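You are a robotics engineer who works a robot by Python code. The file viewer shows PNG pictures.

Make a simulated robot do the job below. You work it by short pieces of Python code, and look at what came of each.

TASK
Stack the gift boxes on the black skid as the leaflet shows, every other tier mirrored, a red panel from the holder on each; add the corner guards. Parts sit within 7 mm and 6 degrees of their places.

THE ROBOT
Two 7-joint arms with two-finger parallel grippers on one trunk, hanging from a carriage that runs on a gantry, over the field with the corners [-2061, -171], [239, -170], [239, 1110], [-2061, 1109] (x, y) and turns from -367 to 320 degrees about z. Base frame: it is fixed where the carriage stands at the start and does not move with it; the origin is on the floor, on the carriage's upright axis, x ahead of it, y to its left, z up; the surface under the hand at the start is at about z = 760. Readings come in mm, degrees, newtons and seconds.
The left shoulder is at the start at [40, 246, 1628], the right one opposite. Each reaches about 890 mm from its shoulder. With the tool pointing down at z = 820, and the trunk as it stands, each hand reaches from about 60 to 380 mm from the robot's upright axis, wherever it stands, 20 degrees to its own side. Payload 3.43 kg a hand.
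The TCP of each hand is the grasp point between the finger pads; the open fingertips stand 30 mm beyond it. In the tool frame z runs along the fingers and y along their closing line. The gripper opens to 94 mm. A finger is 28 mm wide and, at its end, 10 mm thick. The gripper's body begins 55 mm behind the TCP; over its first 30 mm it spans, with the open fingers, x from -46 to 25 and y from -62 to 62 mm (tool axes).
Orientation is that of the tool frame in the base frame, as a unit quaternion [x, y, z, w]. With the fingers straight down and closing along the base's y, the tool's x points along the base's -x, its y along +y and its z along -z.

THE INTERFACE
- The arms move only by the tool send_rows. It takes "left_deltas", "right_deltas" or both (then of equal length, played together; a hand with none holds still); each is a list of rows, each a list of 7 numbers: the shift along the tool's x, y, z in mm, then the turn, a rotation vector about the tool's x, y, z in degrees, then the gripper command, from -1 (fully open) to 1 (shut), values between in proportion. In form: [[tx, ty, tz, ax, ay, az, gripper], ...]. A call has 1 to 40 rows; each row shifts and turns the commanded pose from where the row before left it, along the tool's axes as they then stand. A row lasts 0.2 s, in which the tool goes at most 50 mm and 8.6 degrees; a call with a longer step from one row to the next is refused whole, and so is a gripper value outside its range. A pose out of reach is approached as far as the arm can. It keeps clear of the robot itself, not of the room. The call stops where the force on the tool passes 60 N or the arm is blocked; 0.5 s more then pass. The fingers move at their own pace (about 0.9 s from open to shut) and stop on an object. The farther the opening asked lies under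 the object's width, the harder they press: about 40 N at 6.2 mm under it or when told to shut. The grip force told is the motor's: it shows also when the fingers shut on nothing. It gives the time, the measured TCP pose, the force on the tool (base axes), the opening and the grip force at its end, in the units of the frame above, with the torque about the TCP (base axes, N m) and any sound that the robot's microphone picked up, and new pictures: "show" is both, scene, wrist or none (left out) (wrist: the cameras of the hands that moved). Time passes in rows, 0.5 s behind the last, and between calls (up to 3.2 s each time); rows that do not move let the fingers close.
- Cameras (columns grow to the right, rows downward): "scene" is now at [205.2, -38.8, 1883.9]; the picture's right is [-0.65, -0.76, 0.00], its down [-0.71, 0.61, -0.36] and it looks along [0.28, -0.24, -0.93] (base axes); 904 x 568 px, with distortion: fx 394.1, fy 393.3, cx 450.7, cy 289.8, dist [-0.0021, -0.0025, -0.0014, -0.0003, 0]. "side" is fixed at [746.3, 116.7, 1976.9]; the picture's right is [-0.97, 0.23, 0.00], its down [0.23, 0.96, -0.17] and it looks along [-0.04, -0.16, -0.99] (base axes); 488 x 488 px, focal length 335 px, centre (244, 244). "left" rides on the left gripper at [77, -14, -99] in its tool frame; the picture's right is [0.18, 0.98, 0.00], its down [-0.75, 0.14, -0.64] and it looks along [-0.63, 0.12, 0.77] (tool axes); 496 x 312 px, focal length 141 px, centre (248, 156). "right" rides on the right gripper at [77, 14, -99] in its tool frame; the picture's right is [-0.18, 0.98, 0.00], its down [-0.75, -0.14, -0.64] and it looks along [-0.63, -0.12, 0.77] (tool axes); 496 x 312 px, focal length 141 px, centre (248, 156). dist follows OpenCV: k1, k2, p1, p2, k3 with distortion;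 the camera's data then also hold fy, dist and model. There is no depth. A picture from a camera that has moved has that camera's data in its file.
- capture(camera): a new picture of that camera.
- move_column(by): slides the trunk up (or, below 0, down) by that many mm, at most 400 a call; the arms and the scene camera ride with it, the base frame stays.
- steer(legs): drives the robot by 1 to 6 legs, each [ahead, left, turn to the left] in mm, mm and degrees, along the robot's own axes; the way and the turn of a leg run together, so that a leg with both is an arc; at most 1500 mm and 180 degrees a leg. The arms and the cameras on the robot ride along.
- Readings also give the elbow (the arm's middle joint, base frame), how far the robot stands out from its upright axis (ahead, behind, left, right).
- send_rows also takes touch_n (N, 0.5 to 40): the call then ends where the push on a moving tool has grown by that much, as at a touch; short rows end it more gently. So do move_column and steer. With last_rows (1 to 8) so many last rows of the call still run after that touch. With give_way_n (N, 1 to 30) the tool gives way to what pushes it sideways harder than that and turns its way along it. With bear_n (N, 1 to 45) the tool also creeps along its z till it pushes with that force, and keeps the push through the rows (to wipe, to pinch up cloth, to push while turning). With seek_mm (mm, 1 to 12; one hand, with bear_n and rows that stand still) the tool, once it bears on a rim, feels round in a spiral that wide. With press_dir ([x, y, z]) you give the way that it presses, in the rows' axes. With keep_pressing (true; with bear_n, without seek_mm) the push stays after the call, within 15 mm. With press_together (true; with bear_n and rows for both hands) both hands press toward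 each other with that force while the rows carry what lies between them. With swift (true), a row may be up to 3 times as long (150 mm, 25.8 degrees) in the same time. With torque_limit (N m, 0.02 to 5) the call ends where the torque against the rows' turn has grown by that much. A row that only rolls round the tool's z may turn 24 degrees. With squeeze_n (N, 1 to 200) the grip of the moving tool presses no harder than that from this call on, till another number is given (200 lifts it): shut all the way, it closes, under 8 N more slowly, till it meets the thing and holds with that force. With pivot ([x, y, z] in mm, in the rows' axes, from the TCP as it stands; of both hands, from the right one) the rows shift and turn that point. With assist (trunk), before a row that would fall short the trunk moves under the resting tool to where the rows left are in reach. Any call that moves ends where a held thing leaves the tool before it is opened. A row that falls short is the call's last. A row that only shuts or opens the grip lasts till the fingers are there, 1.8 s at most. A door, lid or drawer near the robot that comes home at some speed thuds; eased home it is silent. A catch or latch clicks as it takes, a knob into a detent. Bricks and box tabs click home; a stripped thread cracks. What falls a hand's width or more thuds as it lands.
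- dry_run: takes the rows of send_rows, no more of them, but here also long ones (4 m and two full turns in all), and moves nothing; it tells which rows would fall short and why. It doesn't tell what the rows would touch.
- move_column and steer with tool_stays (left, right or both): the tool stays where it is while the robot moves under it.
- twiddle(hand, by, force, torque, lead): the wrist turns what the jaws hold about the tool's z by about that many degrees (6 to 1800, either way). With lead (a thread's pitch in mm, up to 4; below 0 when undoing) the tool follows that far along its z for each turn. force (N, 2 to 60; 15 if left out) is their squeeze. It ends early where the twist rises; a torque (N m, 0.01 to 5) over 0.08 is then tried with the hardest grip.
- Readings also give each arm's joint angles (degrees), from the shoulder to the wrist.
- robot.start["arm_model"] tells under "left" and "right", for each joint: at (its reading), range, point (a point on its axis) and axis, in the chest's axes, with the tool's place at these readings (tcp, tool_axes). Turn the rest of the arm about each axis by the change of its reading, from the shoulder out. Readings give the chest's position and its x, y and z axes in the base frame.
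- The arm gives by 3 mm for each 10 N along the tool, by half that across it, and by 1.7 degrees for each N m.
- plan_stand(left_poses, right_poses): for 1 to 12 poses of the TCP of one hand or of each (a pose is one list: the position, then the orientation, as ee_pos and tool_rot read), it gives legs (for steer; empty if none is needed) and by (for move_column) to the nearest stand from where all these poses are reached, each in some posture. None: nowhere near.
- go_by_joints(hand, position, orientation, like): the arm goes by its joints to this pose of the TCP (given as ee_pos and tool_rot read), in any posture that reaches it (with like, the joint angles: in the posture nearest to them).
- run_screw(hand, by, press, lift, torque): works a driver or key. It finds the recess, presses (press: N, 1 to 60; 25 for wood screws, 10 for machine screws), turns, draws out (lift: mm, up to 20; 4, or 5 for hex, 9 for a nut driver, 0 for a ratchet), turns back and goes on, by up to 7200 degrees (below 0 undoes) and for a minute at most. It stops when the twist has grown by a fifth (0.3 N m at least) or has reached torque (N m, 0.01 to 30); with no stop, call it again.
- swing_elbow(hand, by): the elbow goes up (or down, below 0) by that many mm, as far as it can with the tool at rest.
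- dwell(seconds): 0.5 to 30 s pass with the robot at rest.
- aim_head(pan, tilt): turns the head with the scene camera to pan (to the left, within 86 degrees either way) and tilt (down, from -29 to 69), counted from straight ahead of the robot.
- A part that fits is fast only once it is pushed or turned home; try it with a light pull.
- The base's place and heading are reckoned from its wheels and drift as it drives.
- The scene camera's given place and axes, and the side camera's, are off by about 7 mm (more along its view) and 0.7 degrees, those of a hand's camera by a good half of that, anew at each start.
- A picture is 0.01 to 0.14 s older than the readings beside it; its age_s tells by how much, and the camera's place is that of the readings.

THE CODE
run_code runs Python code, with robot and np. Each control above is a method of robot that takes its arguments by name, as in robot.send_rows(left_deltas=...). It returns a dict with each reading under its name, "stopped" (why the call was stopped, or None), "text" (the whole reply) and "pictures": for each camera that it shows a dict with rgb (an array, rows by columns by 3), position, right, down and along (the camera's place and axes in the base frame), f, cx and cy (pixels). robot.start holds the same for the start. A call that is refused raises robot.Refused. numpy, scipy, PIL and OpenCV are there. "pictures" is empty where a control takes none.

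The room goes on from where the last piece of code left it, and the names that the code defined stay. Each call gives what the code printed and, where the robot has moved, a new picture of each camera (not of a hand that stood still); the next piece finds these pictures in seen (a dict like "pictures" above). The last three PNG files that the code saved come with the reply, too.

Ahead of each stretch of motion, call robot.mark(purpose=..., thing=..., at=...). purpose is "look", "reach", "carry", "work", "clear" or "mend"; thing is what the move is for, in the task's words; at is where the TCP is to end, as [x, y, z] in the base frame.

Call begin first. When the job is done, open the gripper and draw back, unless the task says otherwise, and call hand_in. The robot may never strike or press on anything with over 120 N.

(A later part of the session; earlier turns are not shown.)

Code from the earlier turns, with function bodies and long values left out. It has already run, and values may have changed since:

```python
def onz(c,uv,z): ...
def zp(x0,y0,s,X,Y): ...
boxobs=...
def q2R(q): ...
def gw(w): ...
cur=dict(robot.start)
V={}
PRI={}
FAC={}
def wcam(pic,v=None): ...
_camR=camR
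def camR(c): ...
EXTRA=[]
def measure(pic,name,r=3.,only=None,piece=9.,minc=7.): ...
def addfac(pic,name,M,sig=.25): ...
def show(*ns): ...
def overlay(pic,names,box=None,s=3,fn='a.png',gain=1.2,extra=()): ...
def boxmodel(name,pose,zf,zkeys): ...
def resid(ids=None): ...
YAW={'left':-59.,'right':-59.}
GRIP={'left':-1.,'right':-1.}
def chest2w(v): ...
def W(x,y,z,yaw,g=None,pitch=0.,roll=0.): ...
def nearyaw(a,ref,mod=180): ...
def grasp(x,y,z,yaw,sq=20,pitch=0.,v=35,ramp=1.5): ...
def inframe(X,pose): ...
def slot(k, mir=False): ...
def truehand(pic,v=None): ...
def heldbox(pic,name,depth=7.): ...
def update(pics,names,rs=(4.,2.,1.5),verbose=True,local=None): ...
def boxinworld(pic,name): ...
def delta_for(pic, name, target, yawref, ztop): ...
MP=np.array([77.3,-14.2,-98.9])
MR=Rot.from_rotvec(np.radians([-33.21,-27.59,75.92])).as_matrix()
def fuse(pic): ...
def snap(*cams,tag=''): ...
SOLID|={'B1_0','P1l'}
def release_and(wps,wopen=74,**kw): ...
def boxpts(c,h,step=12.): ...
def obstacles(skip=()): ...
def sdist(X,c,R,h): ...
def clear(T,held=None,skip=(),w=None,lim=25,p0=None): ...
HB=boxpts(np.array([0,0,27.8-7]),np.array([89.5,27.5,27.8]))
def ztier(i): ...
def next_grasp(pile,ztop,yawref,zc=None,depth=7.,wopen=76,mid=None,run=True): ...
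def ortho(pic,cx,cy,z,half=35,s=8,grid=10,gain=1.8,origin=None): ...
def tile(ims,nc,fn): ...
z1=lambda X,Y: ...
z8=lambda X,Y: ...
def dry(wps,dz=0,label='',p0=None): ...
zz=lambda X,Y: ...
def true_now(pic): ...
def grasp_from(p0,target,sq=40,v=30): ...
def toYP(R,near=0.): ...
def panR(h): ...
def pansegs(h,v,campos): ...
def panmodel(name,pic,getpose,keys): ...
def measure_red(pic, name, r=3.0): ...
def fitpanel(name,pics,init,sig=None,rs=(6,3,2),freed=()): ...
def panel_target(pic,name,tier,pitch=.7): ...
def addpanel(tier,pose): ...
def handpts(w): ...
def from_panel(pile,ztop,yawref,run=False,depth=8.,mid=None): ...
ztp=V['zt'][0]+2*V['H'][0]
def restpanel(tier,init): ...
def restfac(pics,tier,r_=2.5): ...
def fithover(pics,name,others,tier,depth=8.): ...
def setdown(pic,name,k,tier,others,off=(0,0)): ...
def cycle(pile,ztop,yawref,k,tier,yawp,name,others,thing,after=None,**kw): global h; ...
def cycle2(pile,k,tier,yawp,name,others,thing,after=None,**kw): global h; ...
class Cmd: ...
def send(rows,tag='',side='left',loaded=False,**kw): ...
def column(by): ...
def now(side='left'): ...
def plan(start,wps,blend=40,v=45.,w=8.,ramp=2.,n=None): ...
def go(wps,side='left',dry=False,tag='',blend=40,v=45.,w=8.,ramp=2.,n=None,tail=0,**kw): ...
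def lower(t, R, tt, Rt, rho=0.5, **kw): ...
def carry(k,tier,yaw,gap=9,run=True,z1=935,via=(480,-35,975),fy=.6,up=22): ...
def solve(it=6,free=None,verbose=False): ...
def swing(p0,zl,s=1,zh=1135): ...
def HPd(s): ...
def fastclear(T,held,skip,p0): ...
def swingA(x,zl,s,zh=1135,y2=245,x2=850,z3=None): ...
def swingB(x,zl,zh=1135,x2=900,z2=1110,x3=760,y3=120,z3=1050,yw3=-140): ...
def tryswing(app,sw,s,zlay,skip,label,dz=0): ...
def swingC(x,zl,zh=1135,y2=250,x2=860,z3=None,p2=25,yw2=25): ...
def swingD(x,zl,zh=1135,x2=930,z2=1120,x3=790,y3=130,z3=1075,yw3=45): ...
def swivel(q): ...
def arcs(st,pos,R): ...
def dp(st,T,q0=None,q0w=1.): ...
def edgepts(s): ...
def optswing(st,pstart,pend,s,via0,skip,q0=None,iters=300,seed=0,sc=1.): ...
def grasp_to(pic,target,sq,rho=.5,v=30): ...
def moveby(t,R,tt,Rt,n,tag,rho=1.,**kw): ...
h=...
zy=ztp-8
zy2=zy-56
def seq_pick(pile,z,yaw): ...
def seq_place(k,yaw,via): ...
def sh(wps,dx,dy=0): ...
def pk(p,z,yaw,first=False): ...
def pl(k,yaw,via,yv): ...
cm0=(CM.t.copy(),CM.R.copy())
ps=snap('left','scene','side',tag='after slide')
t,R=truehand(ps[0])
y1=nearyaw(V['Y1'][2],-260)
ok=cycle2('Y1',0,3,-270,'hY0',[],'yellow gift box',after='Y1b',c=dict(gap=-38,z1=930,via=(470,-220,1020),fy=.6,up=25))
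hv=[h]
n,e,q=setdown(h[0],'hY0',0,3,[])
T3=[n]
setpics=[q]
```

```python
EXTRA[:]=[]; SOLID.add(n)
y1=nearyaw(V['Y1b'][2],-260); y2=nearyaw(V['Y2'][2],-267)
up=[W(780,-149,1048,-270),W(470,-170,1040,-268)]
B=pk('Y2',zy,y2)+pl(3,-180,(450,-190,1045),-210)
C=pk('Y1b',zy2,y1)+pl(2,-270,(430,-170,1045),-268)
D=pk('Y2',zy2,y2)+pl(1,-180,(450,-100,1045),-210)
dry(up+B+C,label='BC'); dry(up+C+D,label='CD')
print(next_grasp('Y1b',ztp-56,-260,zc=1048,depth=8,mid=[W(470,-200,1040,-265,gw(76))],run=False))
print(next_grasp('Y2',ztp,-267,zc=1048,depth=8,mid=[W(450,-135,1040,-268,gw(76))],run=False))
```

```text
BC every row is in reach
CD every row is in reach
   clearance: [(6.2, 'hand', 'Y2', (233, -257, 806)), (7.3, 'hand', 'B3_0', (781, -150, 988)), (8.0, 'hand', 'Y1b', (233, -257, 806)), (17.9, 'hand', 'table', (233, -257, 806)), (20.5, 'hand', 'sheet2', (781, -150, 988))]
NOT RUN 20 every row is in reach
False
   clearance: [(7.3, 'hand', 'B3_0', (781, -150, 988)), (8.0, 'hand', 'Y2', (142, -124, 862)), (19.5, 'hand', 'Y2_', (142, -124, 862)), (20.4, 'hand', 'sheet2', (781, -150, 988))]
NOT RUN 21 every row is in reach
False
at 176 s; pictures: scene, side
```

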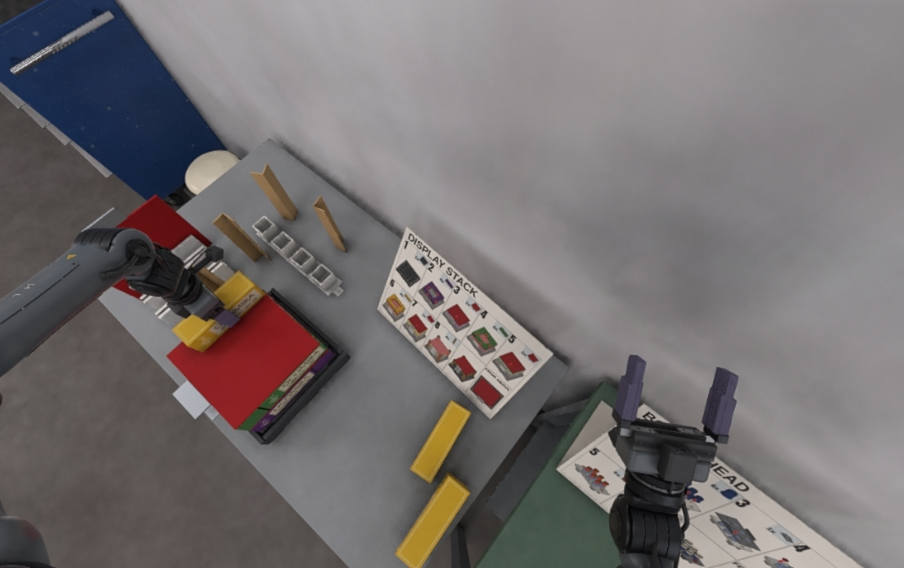

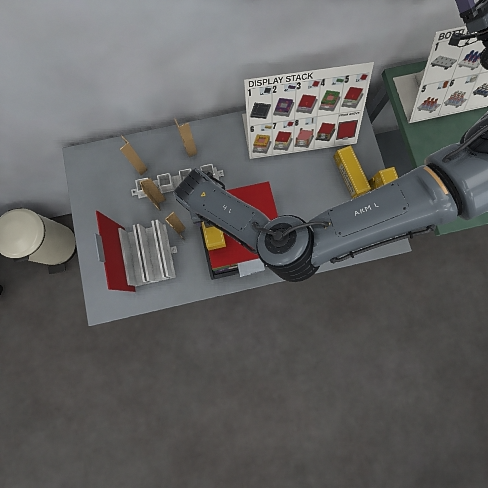

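```python
ok=cycle('Y2',ztp,-267,3,3,-180,'hY3',T3,'yellow gift box',after='Y2b',g=dict(zc=1048,mid=[W(450,-135,1035,-268,gw(76))]),c=dict(z1=930,via=(450,-190,1050),fy=.6)); print(ok)
```

```text
clearance: [(7.3, 'hand', 'B3_0', (781, -150, 988)), (8.0, 'hand', 'Y2', (142, -124, 862)), (19.5, 'hand', 'Y2_', (142, -124, 862)), (20.4, 'hand', 'sheet2', (781, -150, 988))]
t 182.6 stop: None | pos [ 143.5 -124.   862.1] ypr [93.16  0.24  0.09] w 60.4 gf 20.1 F [1.1, 0.2, 0.5] T [0.24, 0.02, -0.06] 
   q [24.1, 14.8, -110.9, 90.2, -39.6, -62.3, -60.6] chest [97.2, -87.2, 1529.3]
   reading - command [ 1.27  0.18 -0.84 -0.07 -0.25  0.37]
   clearance: [(9.6, 'held', 'B3_0', (659, -211, 1051))]
dry 16 rows: every row is in reach
t 185.4 stop: stopped in row 11 (left hand): the held thing left the tool; the commanded pose is now the measured one | pos [ 426.1 -185.6 1041.7] ypr [141.21   0.11  -0.04] w 41.5 gf 0.0 F [0.8, 0.7, -0.4] T [-0.02, 0.05, 0.0] 
   q [47.5, 55.0, -90.0, 124.1, -72.0, -39.1, -7.2] chest [97.4, -87.2, 1529.0]
   >> ['heard: thud']
   reading - command [-72.42   9.58 -13.36   0.11  -0.03 -11.92]
n 4610 med|r| 0.15 frac>3 0.009
hY3 [ -2.18   1.25 -11.71  -0.02   0.29   2.27] +- [0.19 0.19 0.73 0.4  0.98 0.18]
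n102 [ 0.57 -0.69  0.35  0.02  0.06  0.08] +- [0.46 0.44 0.48 0.07 0.07 0.06]
(102, 'hY3') 12 2.20; (102, 'R2@102') 8 0.24; 
B3_0 [ 778.25 -149.68   91.34] +- [0.38 0.67 0.34]
Y2b [ 141.39 -124.08   94.13] +- [0.61 0.95 0.19]
[236.71 -24.47 -57.71] [141.22   0.02  -0.05] [-177.75    0.03   -0.29]
True
at 185 s; pictures: scene, left, side, a.png
```

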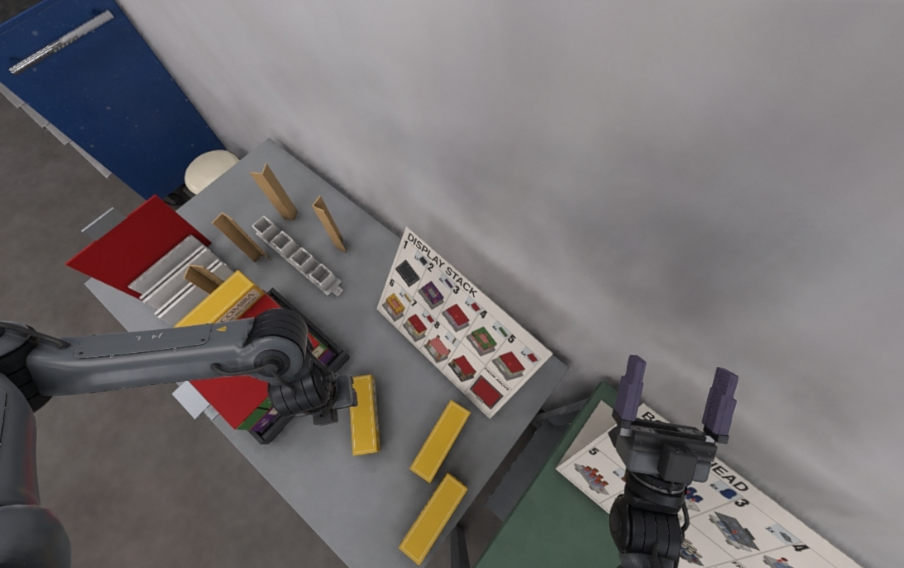

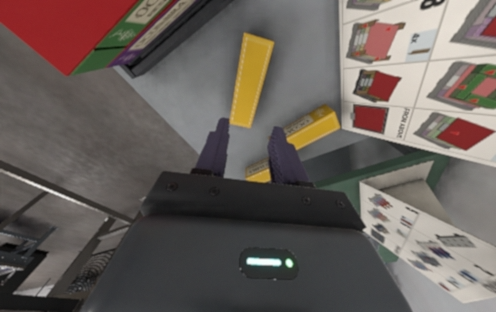

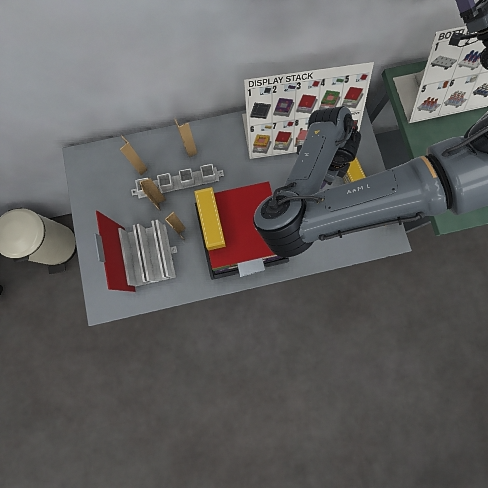

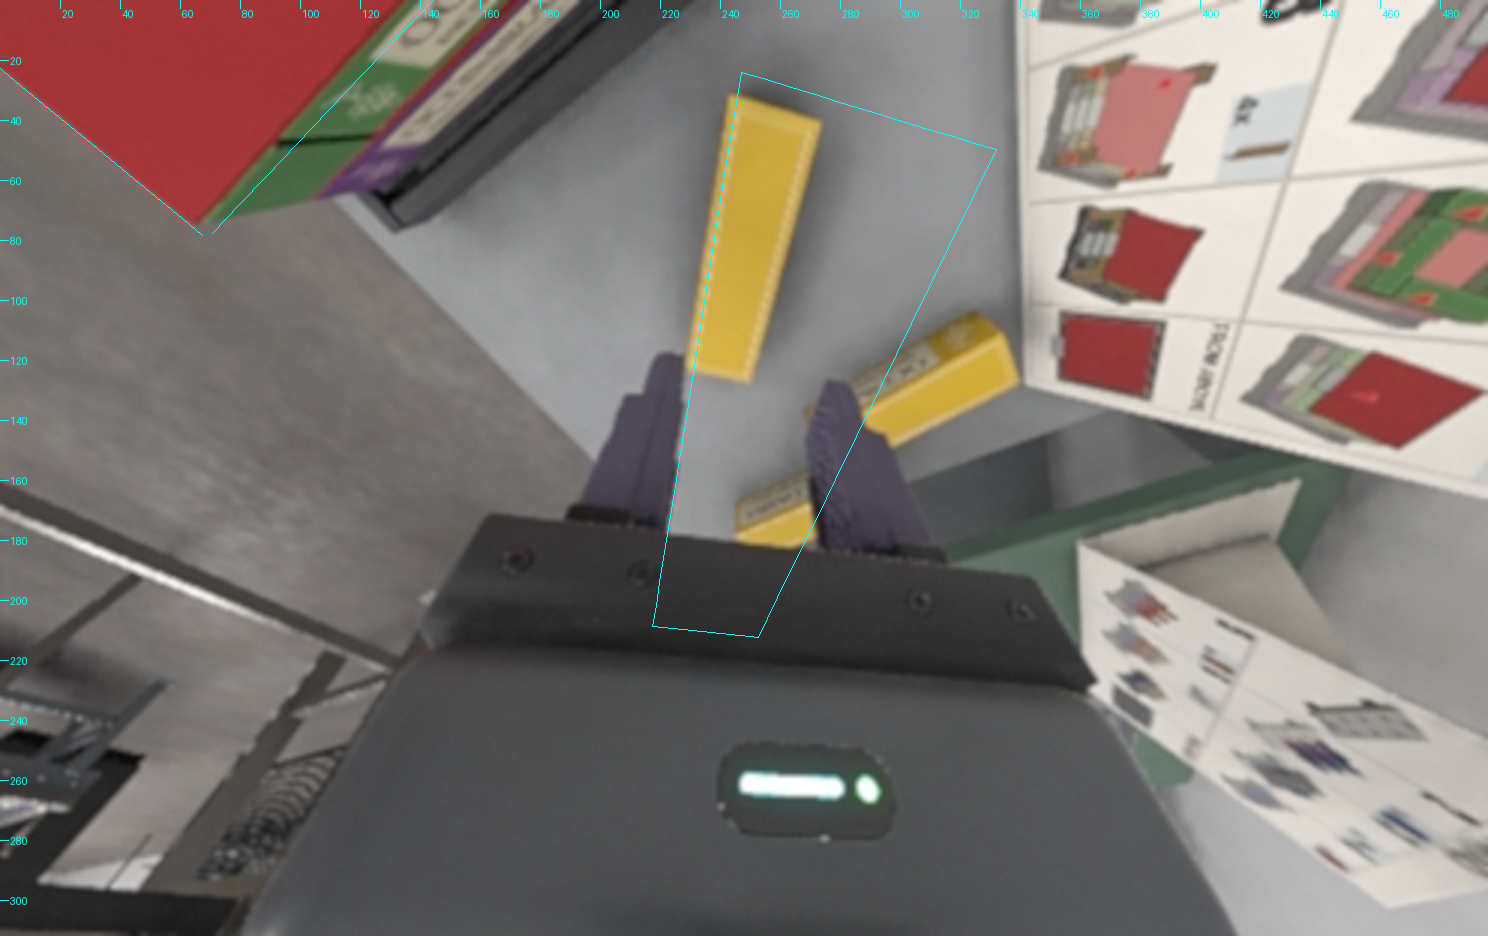

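```python
for k in [k for k in FAC if k[0]==h[0]['id']]: FAC.pop(k)
V['n%d'%h[0]['id']][:]=0; EXTRA[:]=[]
V.pop('hY3',None); PRI.pop('hY3',None)
CM=Cmd(*truehand(h[0])); YAW['left']=-218.8; print(now())
ps=snap('left','scene','side',tag='after drop')
zt1=V['zt'][0]+V['H'][0]; print(zt1)
cs=[onz(wcam(ps[0]),zp(0,0,3,*p),zt1) for p in ((731,95),(821,122),(750,382),(686,370))]
cs=np.array(cs).reshape(4,3); print(cs, np.linalg.norm(np.roll(cs,-1,0)-cs,axis=1))
c=cs.mean(0); d=(cs[0]+cs[1]-cs[2]-cs[3]); th=np.degrees(np.arctan2(d[1],d[0])); print(c,th)
boxmodel('YF',[c[0],c[1],th],lambda v:v['zt'][0]+v['H'][0],['zt','H'])
update(ps[:2],['YF'],rs=(3,2,1.5),local='only'); show('YF'); resid([p['id'] for p in ps])
overlay(ps[0],['YF','Y1b'],(200,10,360,200),5,'a.png'); overlay(ps[1],['YF','Y1b','Y2b'],(320,350,500,568),4,'b.png'); overlay(ps[2],['B3_0'],(180,170,300,290),8,'c.png')
```

```text
[ 425.06 -185.21 1041.2  -218.76    0.12   -0.1     1.  ]
814.6845093118998
[[ 506.09 -218.74  814.68]
 [ 469.7  -260.16  814.68]
 [ 336.32 -140.85  814.68]
 [ 372.33  -98.5   814.68]] [ 55.14 178.96  55.59 179.85]
[ 421.11 -179.56  814.68] -41.88310803761211
YF [ 416.43 -180.63  -41.55] +- [0.63 0.63 0.16]
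(105, 'YF') 18 0.17; (106, 'YF') 14 0.97;
at 187 s; pictures: a.png, b.png, c.png
```

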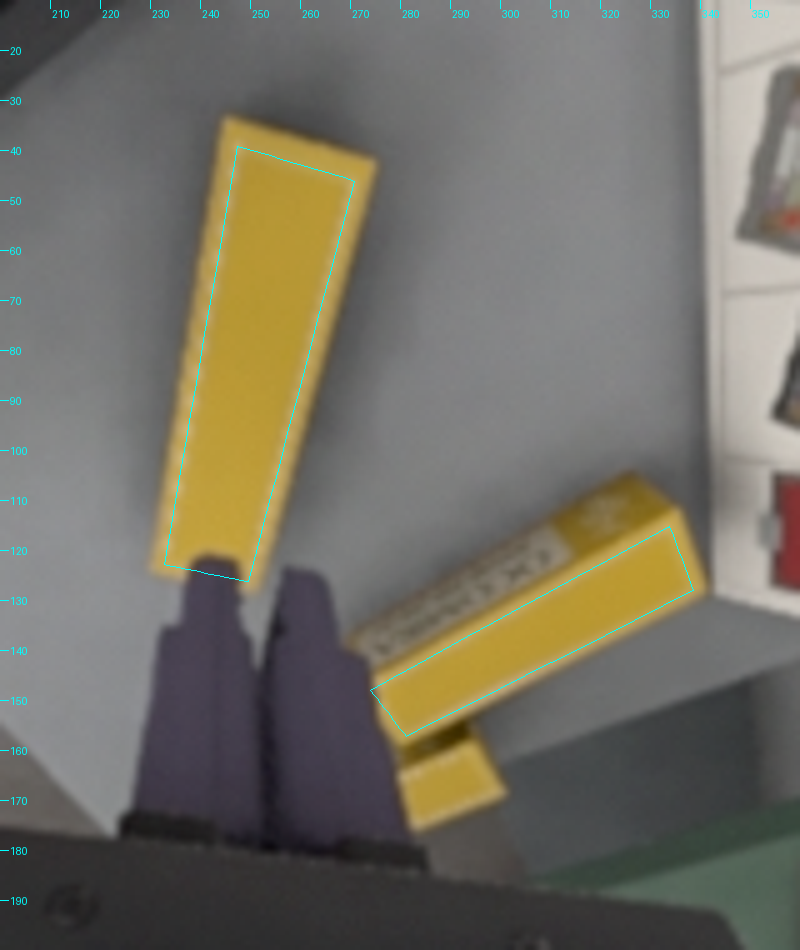

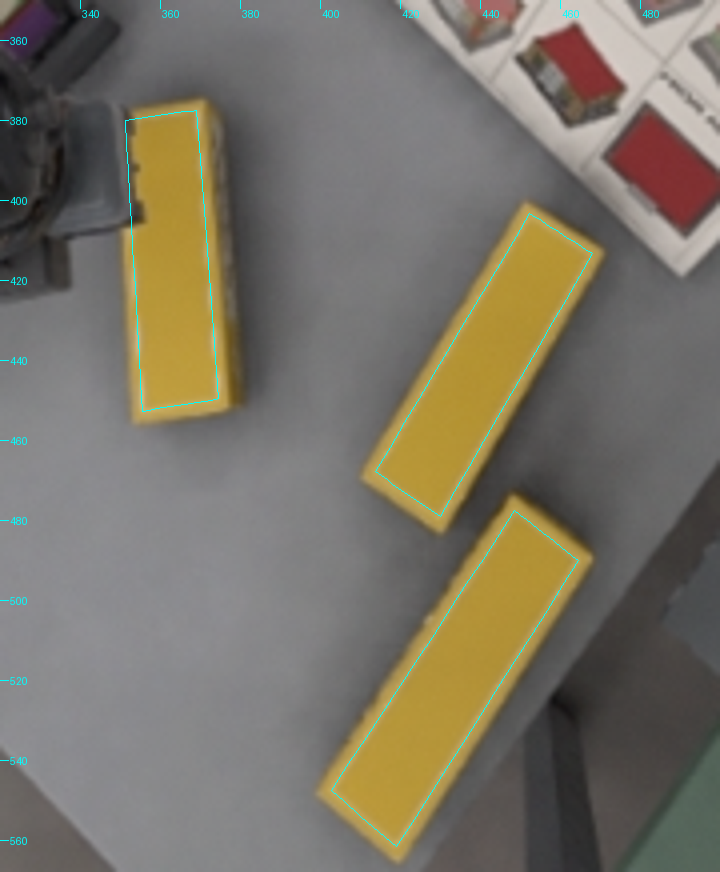

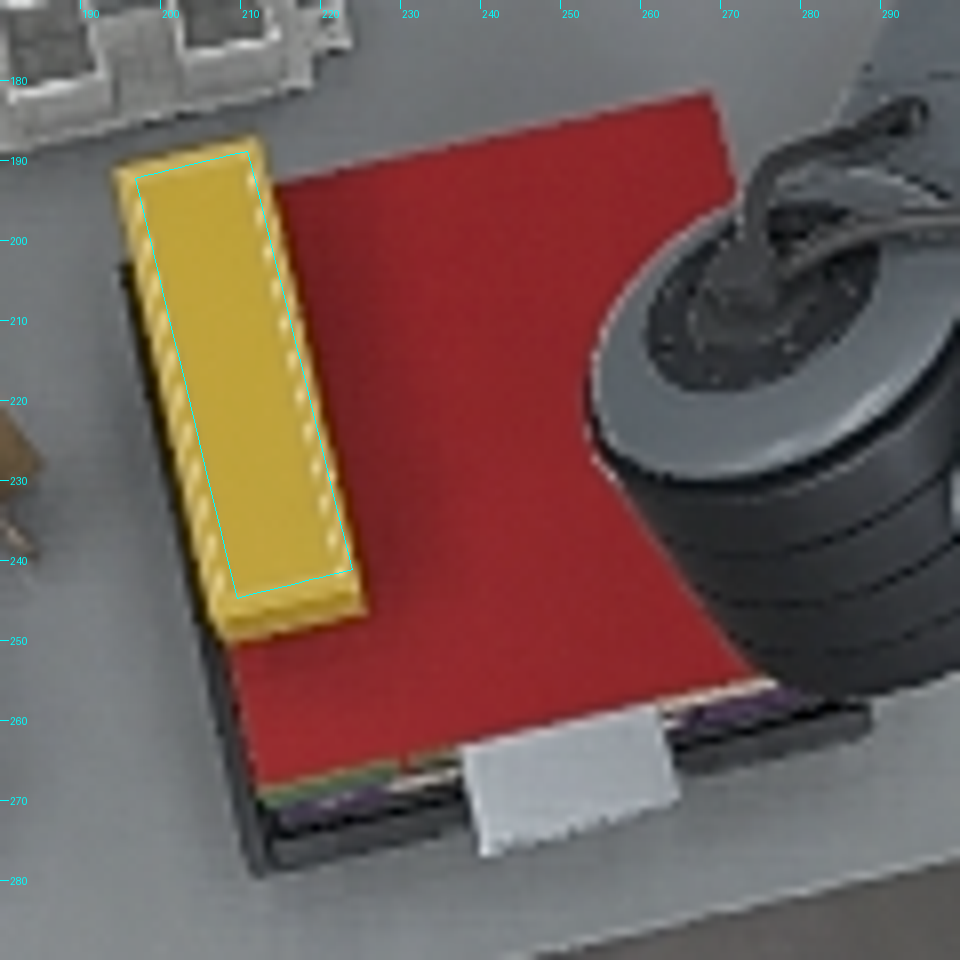

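```python
V['B3_0']=PRI['B3_0'][0].copy()
for k in [k for k in FAC if k[1]=='B3_0']: FAC.pop(k)
update(ps[2:],['B3_0'],rs=(1.5,1.2),local='only'); show('B3_0')
DEPTH=14.; SQ=32
x_,y_,th=V['YF']; yaw=nearyaw(th,-220); g=gw(76); SOLID.add('YF'); SOLID.add('Y2b')
p0=now(); wps=[W(x_,y_,930,yaw,g),W(x_,y_,zt1-DEPTH,yaw,g)]
rows,T=plan(p0,wps,30,v=38); 
for row in rows: row[6]=g
T[:,6]=g; clear(T); print(len(rows),robot.dry_run(left_deltas=rows)['text'])
robot.mark(purpose='mend',thing='fallen yellow gift box',at=[float(x_),float(y_),float(zt1-DEPTH)])
k=int(np.argmax(T[:,2]<900)); print(k,T[:,2].round())
```

```text
B3_0 [ 777.01 -149.78   89.95] +- [0.3  0.63 0.35]
   clearance: [(8.0, 'hand', 'YF', (416, -180, 800)), (11.7, 'hand', 'table', (416, -180, 800))]
9 every row is in reach
5 [1033. 1007.  973.  938.  904.  870.  835.  809.  801.]
at 187 s; pictures: scene, left, side
```

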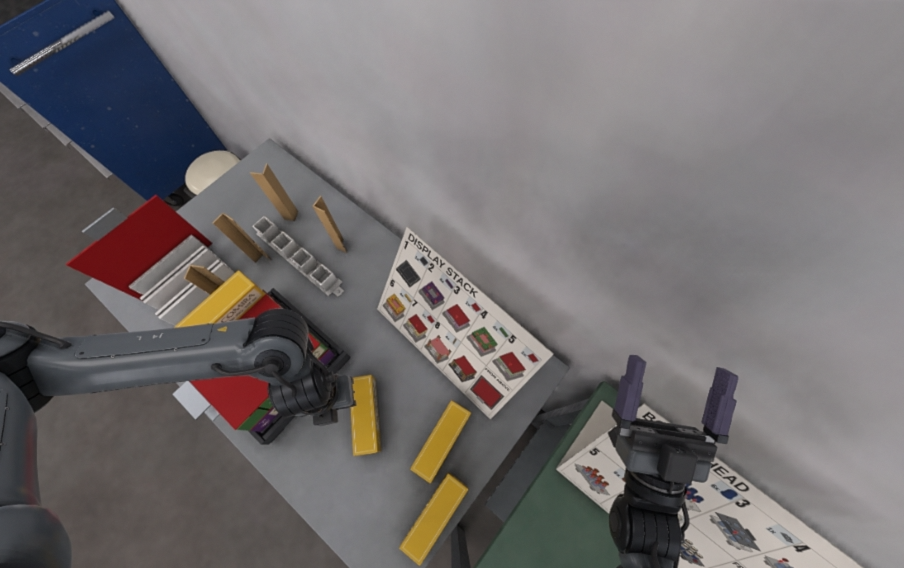

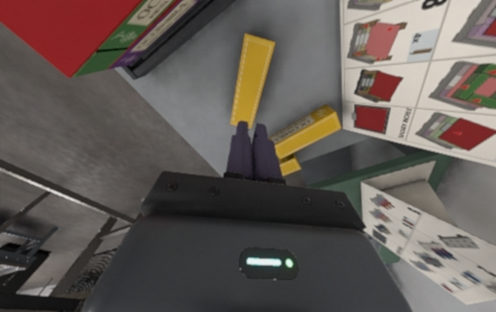

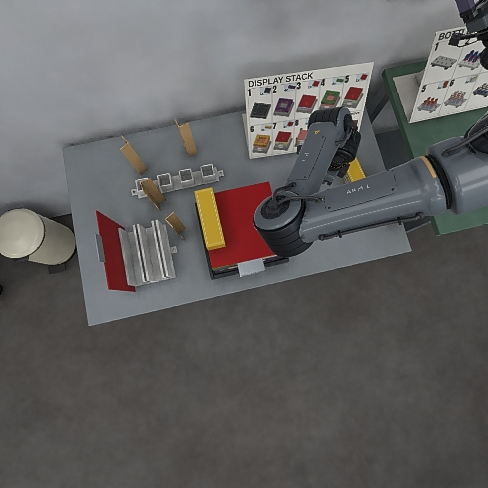

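```python
c_=robot.capture(camera='left'); print([k for k in c_]); pp=c_['pictures']['left']
R2=_camR(pp).T@MR.T; print('from camera',np.asarray(pp['position'])-R2@MP,toYP(R2,-218)); print('cur',cur['left_ee_pos'],toYP(q2R(cur['left_tool_rot']),-218)); print(truehand(h[0])[0],truehand(ps[0])[0],CM.t)
print(c_['text'][:600])
overlay(ps[2],['B3_0'],(185,180,235,260),12,'c.png')
```

```text
['stopped', 'text', 'taken', 'pictures']
from camera [ 424.73 -184.93 1041.11] [-219.      0.05   -0.09]
cur [426.1, -185.6, 1041.7] [-218.79    0.11   -0.04]
[ 425.06 -185.21 1041.2 ] [ 424.95 -185.25 1041.42] [ 425.06 -185.21 1041.2 ]
taken
at 187 s; pictures: c.png
```

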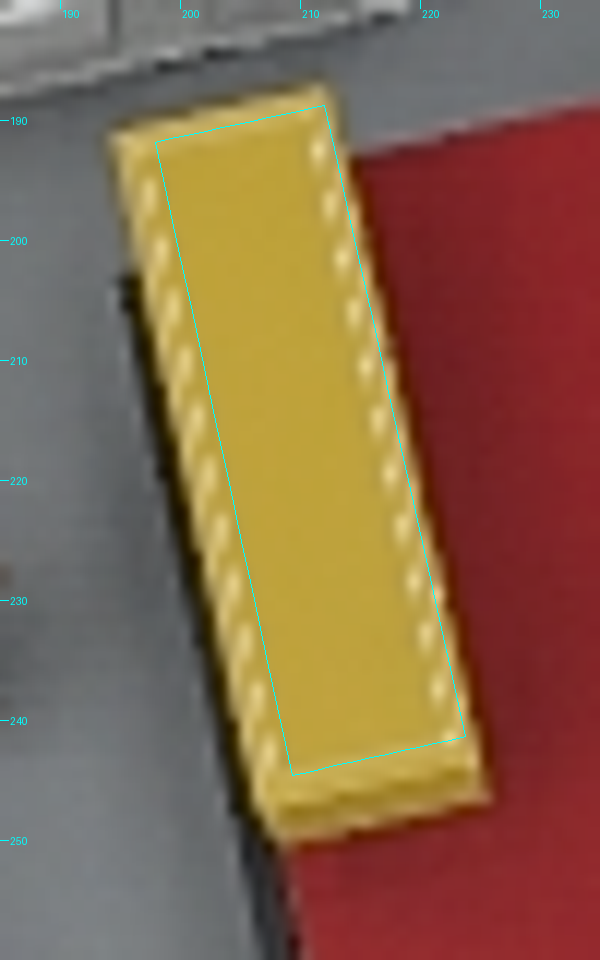

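```python
for k in [k for k in FAC if k[1]=='B3_0']: FAC.pop(k)
V['B3_0']=PRI['B3_0'][0].copy()
CM=Cmd(*truehand(ps[0])); p0=now()
rows,T=plan(p0,wps,30,v=28)
for row in rows: row[6]=g
print(len(rows),robot.dry_run(left_deltas=rows)['text'])
YAW['left']=yaw; r=send(rows+[[0]*6+[g],[0]*6+[1.]],'regrasp',squeeze_n=SQ); SOLID.discard('YF')
q=snap('left',tag='regrasp'); heldbox(q,'hY3',DEPTH)
for r_ in (12,4,2.5):
    addfac(q,'hY3',measure(q,'hY3',r=r_)); solve(it=4,free={'hY3'})
show('hY3'); resid([q['id']]); overlay(q,['hY3'],None,3,'a.png')
```

```text
11 every row is in reach
t 190.5 stop: None | pos [ 415.8 -180.   800.7] ypr [138.16  -0.11   0.04] w 60.2 gf 31.2 F [-0.2, 0.5, 0.1] T [0.13, 0.12, -0.02] 
   q [31.3, 36.6, -100.5, 78.1, -29.8, -33.2, -46.1] chest [96.4, -86.9, 1530.3]
   reading - command [-1.06  0.69  0.02 -0.11  0.04 -0.24]
hY3 [  1.63  -0.17 -14.59   0.01  -0.07  -0.12] +- [0.04 0.09 0.35 0.39 0.33 0.09]
(108, 'hY3') 24 0.04;
at 191 s; pictures: scene, left, side, a.png
```

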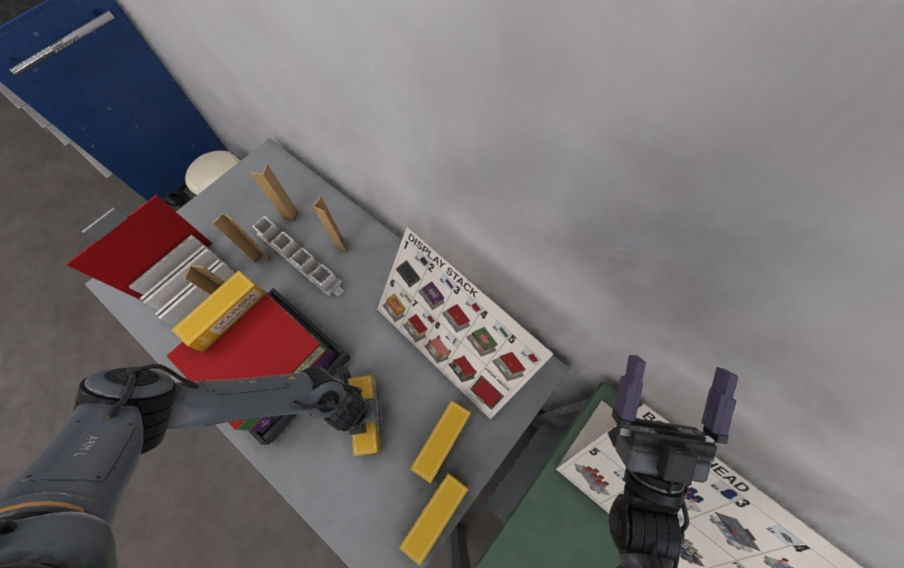

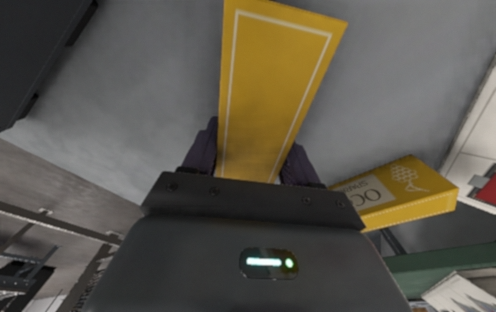

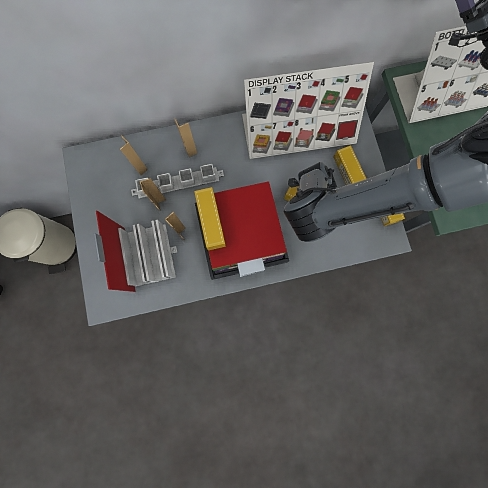

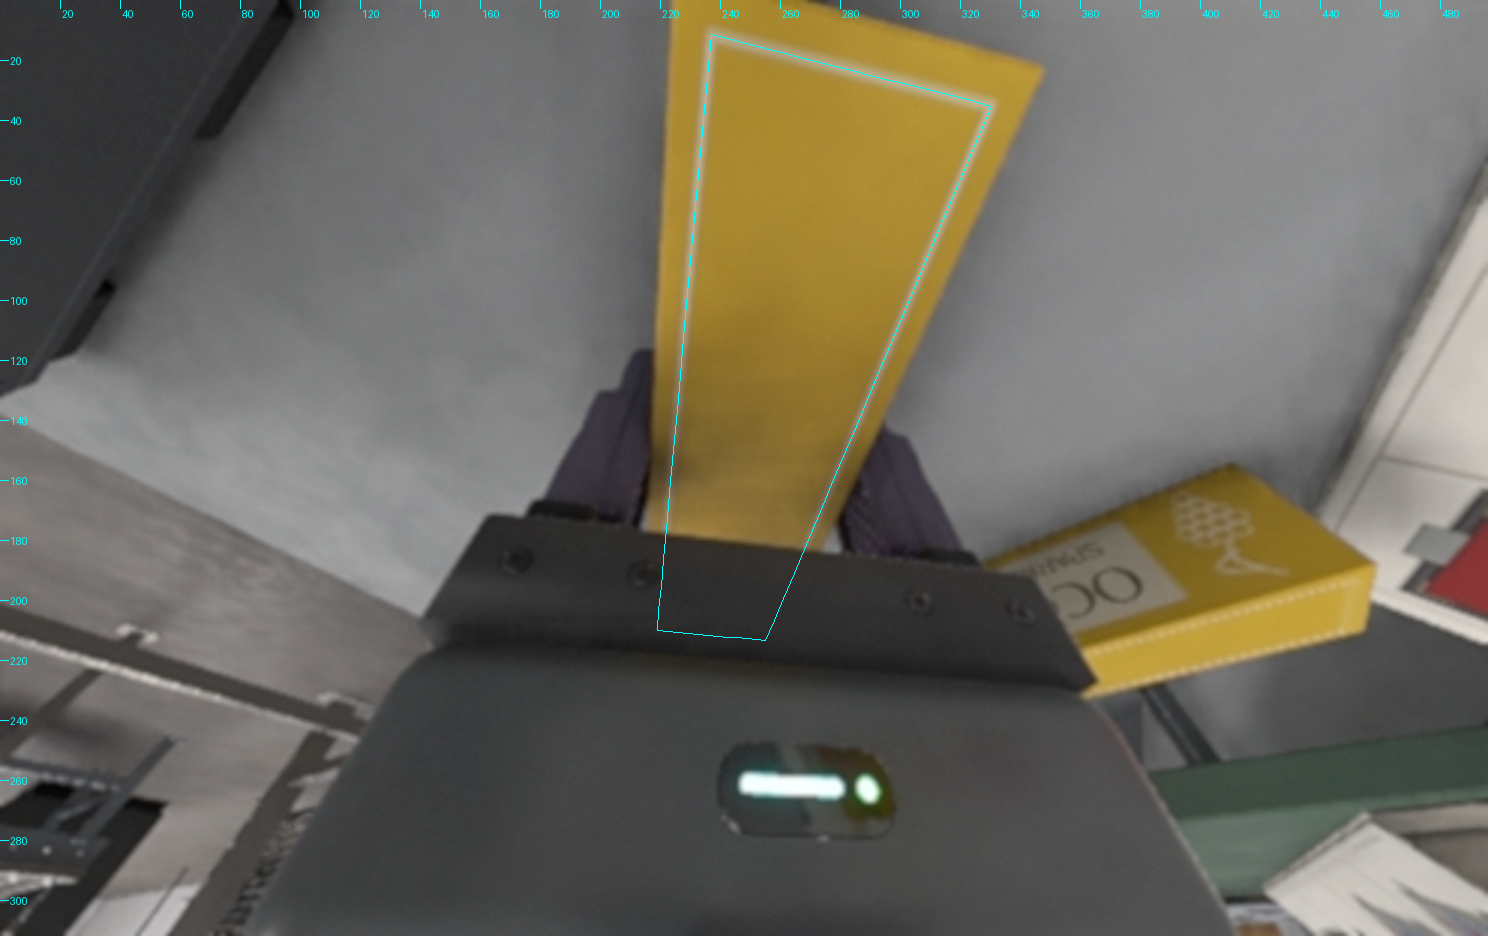

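```python
print(HB.min(0),HB.max(0))
HB2=HB-[0,0,DEPTH-8]
def carry(k,tier,yaw,gap=9,run=True,z1=935,via=(480,-35,975),fy=.6,up=22,v=38,w=7):
    s=slot(k,tier==2); p0=now(); zh=ztier(tier)+56.5-DEPTH+gap; yaw=nearyaw(s[2],yaw)
    wps=[W(p0[0],p0[1],max(z1,p0[2]+5),p0[3]),W(*via,p0[3]*(1-fy)+yaw*fy),W(s[0],s[1],zh+up,yaw),W(s[0],s[1],zh,yaw)]; bl=[30,70,16]
    rows,T=plan(p0,wps,bl,v,w,2.5); res=clear(T[3:],HB2,w=60,p0=T[2])
    ok=go(wps,dry=True,blend=bl,v=v,w=w,ramp=2.5) and min([v_[0] for v_ in res.values()]+[99])>2
    if ok and run: ok=go(wps,blend=bl,v=v,w=w,ramp=2.5,tag='carry')['stopped'] is None
    return ok
def fithover(pics,name,others,tier):
    pic=pics[0]; heldbox(pic,name,DEPTH)
    for r_ in (12,4):
        addfac(pic,name,measure(pic,name,r=r_)); solve(it=4,free={name})
    restfac(pics,tier-1,4); solve(it=3,free={'n%d'%pic['id']}); restfac(pics,tier-1,2.5)
    update(pics[1:2],[o for o in others if o[0]=='Y'],rs=(2,2),local='only')
    update([pic],[o for o in others if o[0]=='B']+[name],rs=(4,2.5)); show(name,'n%d'%pic['id']); resid([pic['id']])
def setdown(pic,name,k,tier,others,off=(0,0)):
    s=slot(k,tier==2)+np.r_[off,0]; t,R,tt,Rt=delta_for(pic,name,s,YAW['left'],ztier(tier)); r=lower(t,R,tt,Rt)
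    q=snap('left',tag='set '+name); heldbox(q,name+'b',DEPTH); V[name+'b']=V[name].copy()
    restfac([q],tier-1,4); solve(it=3,free={'n%d'%q['id']}); restfac([q],tier-1,2.5)
    update([q],list(others)+[name+'b'],rs=(4,2.5))
    b,Rb=boxinworld(q,name+'b'); s=slot(k,tier==2); ya=toYP(Rb); print('   box top centre',b,'off by',(b-np.r_[s[:2],ztier(tier)]).round(1),'yaw',round(nearyaw(ya[0],s[2])-s[2],2),'tilt',ya[1:])
    n='B%d_%d'%(tier,k); keys=['zd','H','tp']
    boxmodel(n,[b[0],b[1],nearyaw(ya[0],s[2])],lambda v:v['zd'][0]+tier*v['H'][0]+(tier-1)*v['tp'][0],keys); PRI[n]=(V[n].copy(),np.array([1.5,1.5,.7]))
    return n,b-np.r_[s[:2],ztier(tier)],q
FAC.pop((q['id'],'hY3'),None)
ok=cycle2('YF',3,3,-180,'hY3',T3,'yellow gift box',c=dict(z1=930,via=(460,-195,1040),fy=.5)); print(ok)
```

```text
[-89.5 -27.5  -7. ] [89.5 27.5 48.6]
   clearance: [(9.6, 'held', 'B3_0', (659, -211, 1045))]
dry 15 rows: every row is in reach
t 194.0 stop: None | pos [ 661.1 -211.6 1045. ] ypr [-180.     -0.      0.11] w 60.2 gf 30.1 F [1.1, 0.0, -3.6] T [0.02, 0.01, -0.03] 
   q [51.4, 66.4, -79.3, 95.0, -65.7, -16.6, -7.5] chest [98.2, -87.3, 1529.4]
   reading - command [ 1.03  0.49 -0.97  0.   -0.11  0.08]
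n 4679 med|r| 0.15 frac>3 0.007
hY3 [  1.59  -0.13 -14.53   0.01  -0.06  -0.11] +- [0.15 0.12 0.49 0.39 0.33 0.09]
n109 [ 0.39 -0.13  0.18 -0.03  0.03  0.06] +- [0.44 0.39 0.43 0.06 0.06 0.06]
(109, 'hY3') 24 0.04; (109, 'R2@109') 17 0.56; 
B3_0 [ 780.4  -149.06   89.91] +- [1.5 1.5 0.7]
[ -2.05   0.32 -65.06] [179.97  -0.08   0.04] [179.86  -0.01   0.06]
True
at 194 s; pictures: scene, left, side, a.png
```

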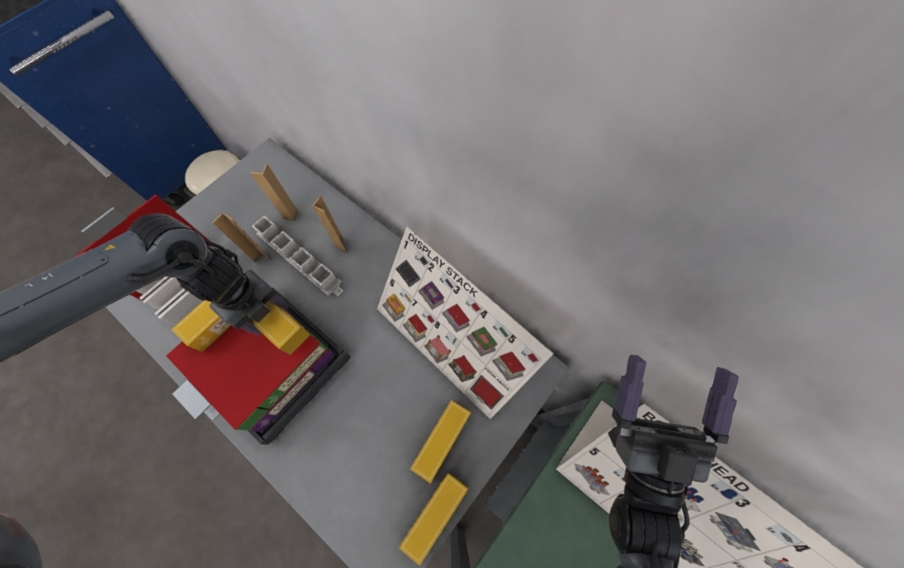

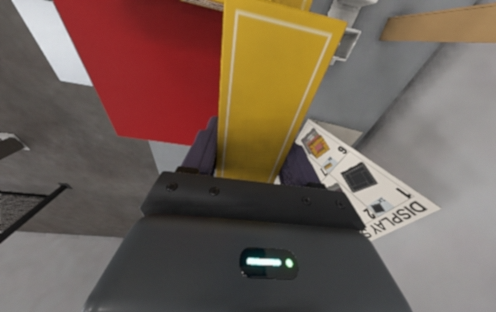

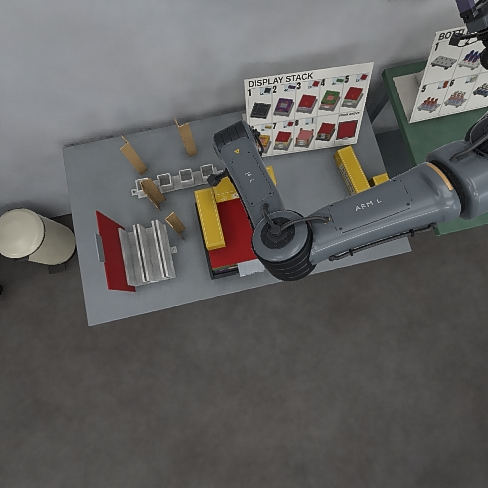

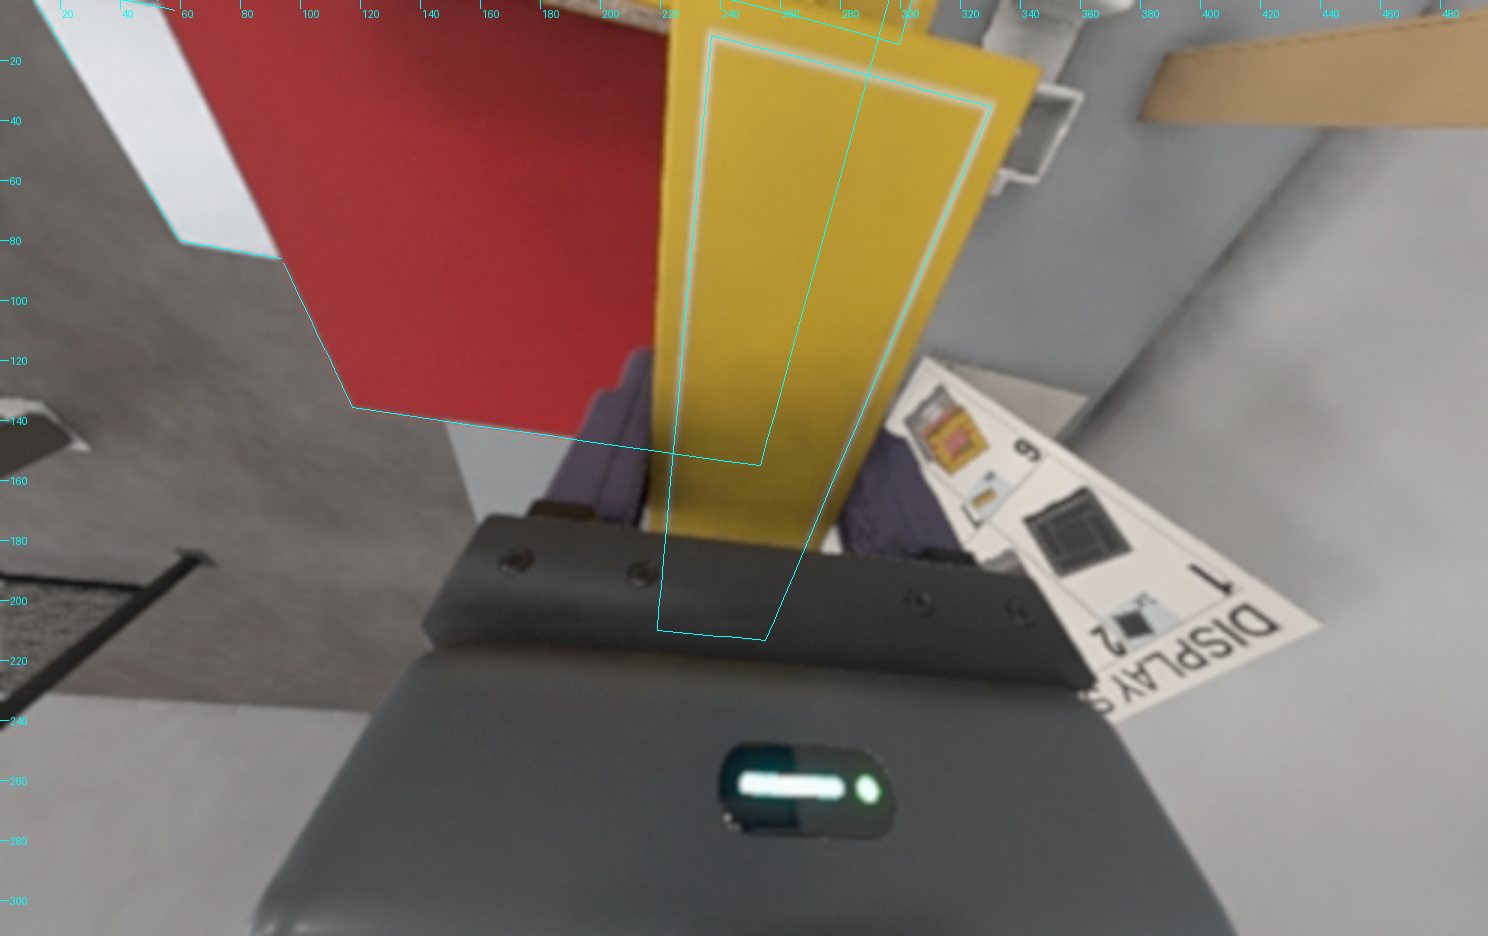

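```python
hv.append(h); n,e,q=setdown(h[0],'hY3',3,3,T3,off=(-.4,0)); T3.append(n); setpics.append(q)
```

```text
t 197.9 stop: stopped in row 17 (left hand): the force on the tool changed by as much as was asked; the commanded pose now lies on the row's line, as far along as the tool got | pos [ 656.5 -212.   981.3] ypr [180.    -0.11   0.23] w 60.2 gf 30.5 F [-0.5, -0.5, -2.0] T [-0.02, 0.01, 0.01] 
   q [46.3, 61.0, -81.5, 86.1, -57.5, -17.6, -12.7] chest [98.3, -87.3, 1529.3]
   reading - command [-1.27 -0.24  2.78 -0.18 -0.22  0.14]
   expected contact z 979.6 now 981.3
n 4716 med|r| 0.15 frac>3 0.007
   box top centre [ 658.21 -211.48  994.45] off by [-1.5  0.3  0.3] yaw 0.1 tilt [-0.14  0.13]
at 198 s; pictures: scene, left, side
```

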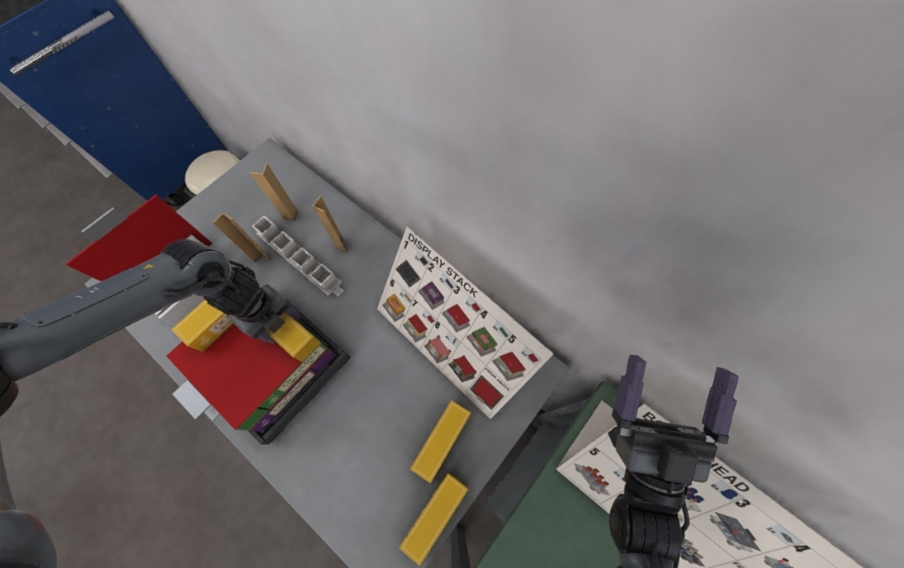

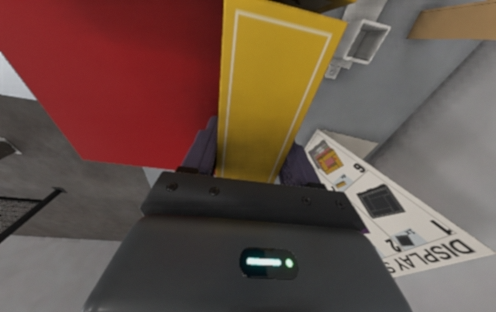

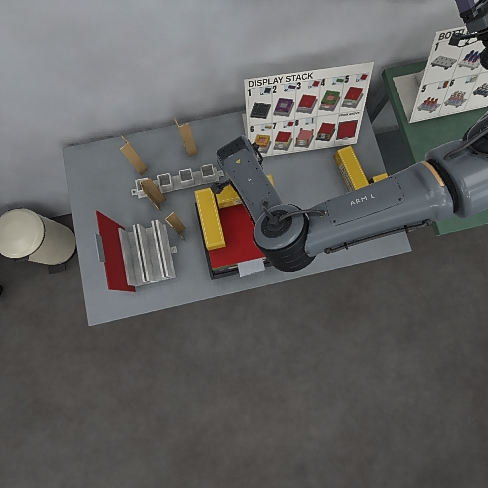

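```python
EXTRA[:]=[]; SOLID.add(n)
def next_grasp(pile,ztop,yawref,zc=None,depth=None,wopen=76,mid=None,run=True):
    x,y,th=V[pile]; p0=now(); yaw=nearyaw(th,yawref); g=gw(wopen); zc=zc or max(p0[2]+62,ztop+62,925)
    wps=[W(p0[0],p0[1],zc,p0[3],g)]+(mid or [])+[W(x,y,ztop+85,yaw,g),W(x,y,ztop-DEPTH,yaw,g)]
    p0[6]=g; rows,T=plan(p0,wps,[28]+[70]*len(mid or [])+[35]); res=clear(T,p0=p0); rows=([[0]*6+[g]] if GRIP['left']>.9 else [])+rows
    d=robot.dry_run(left_deltas=rows)['text']
    if 'every row' not in d or min([v[0] for v in res.values()]+[99])<1.5 or not run: print('NOT RUN',len(rows),d); return False
    YAW['left']=yaw; r=send(rows+[[0]*6+[g],[0]*6+[1.]],'grasp '+pile,squeeze_n=SQ); SOLID.discard(pile)
    return r['stopped'] is None and 55<r['left_width']<64
sc_=snap('scene',tag='piles'); update([sc_],['Y1b','Y2b'],rs=(2,1.5),local='only'); show('Y1b','Y2b')
ok=cycle('Y1b',zt1,-260,2,3,-270,'hY2',T3,'yellow gift box',g=dict(zc=1048,mid=[W(470,-230,1035,-212,gw(76))]),c=dict(z1=900,via=(440,-160,1040),fy=.6)); print(ok)
```

```text
Y1b [ 233.7  -256.92   98.02] +- [0.13 0.26 0.13]
Y2b [ 142.39 -124.95   94.14] +- [0.12 0.23 0.12]
   clearance: [(7.9, 'hand', 'B3_3', (657, -211, 983)), (8.0, 'hand', 'Y1b', (233, -256, 800)), (11.7, 'hand', 'table', (233, -256, 800)), (15.9, 'hand', 'sheet2', (657, -211, 983)), (22.4, 'hand', 'B2_3', (657, -211, 983))]
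t 203.2 stop: None | pos [ 234.2 -255.8  800.4] ypr [97.87  0.15  0.17] w 60.2 gf 31.1 F [-0.1, -0.6, 0.7] T [0.14, -0.01, 0.01] 
   q [34.9, 8.7, -110.8, 66.8, -38.6, -38.4, -63.0] chest [98.4, -87.3, 1529.8]
   reading - command [ 0.61  1.12 -0.28 -0.15 -0.17 -0.13]
   clearance: [(9.8, 'held', 'B3_3', (597, -90, 1045))]
dry 17 rows: every row is in reach
t 207.0 stop: None | pos [ 597.1  -91.2 1044.4] ypr [90.16  0.   -0.16] w 60.2 gf 30.6 F [-0.1, 0.5, -3.3] T [0.02, 0.02, 0.02] 
   q [53.8, 83.8, -97.5, 116.7, -51.1, -21.5, -95.3] chest [98.2, -87.3, 1529.4]
   reading - command [-0.51 -0.52 -1.26  0.16 -0.    0.22]
n 4820 med|r| 0.15 frac>3 0.007
hY2 [  0.08   0.25 -14.9   -0.02  -0.2   -0.06] +- [0.15 0.12 0.49 0.4  0.34 0.09]
n114 [ 0.08  0.04  0.13 -0.02  0.01 -0.  ] +- [0.42 0.38 0.43 0.06 0.06 0.06]
(114, 'hY2') 24 0.05; (114, 'R2@114') 7 0.27; (114, 'B3_0') 19 0.37; 
B3_0 [ 781.14 -149.5    89.84] +- [0.51 0.48 0.19]
B3_3 [ 658.21 -211.48  360.07] +- [1.5 1.5 0.7]
[  0.65   1.11 -65.06] [90.19 -0.04 -0.16] [89.91  0.02  0.2 ]
True
at 207 s; pictures: scene, left, side, a.png
```

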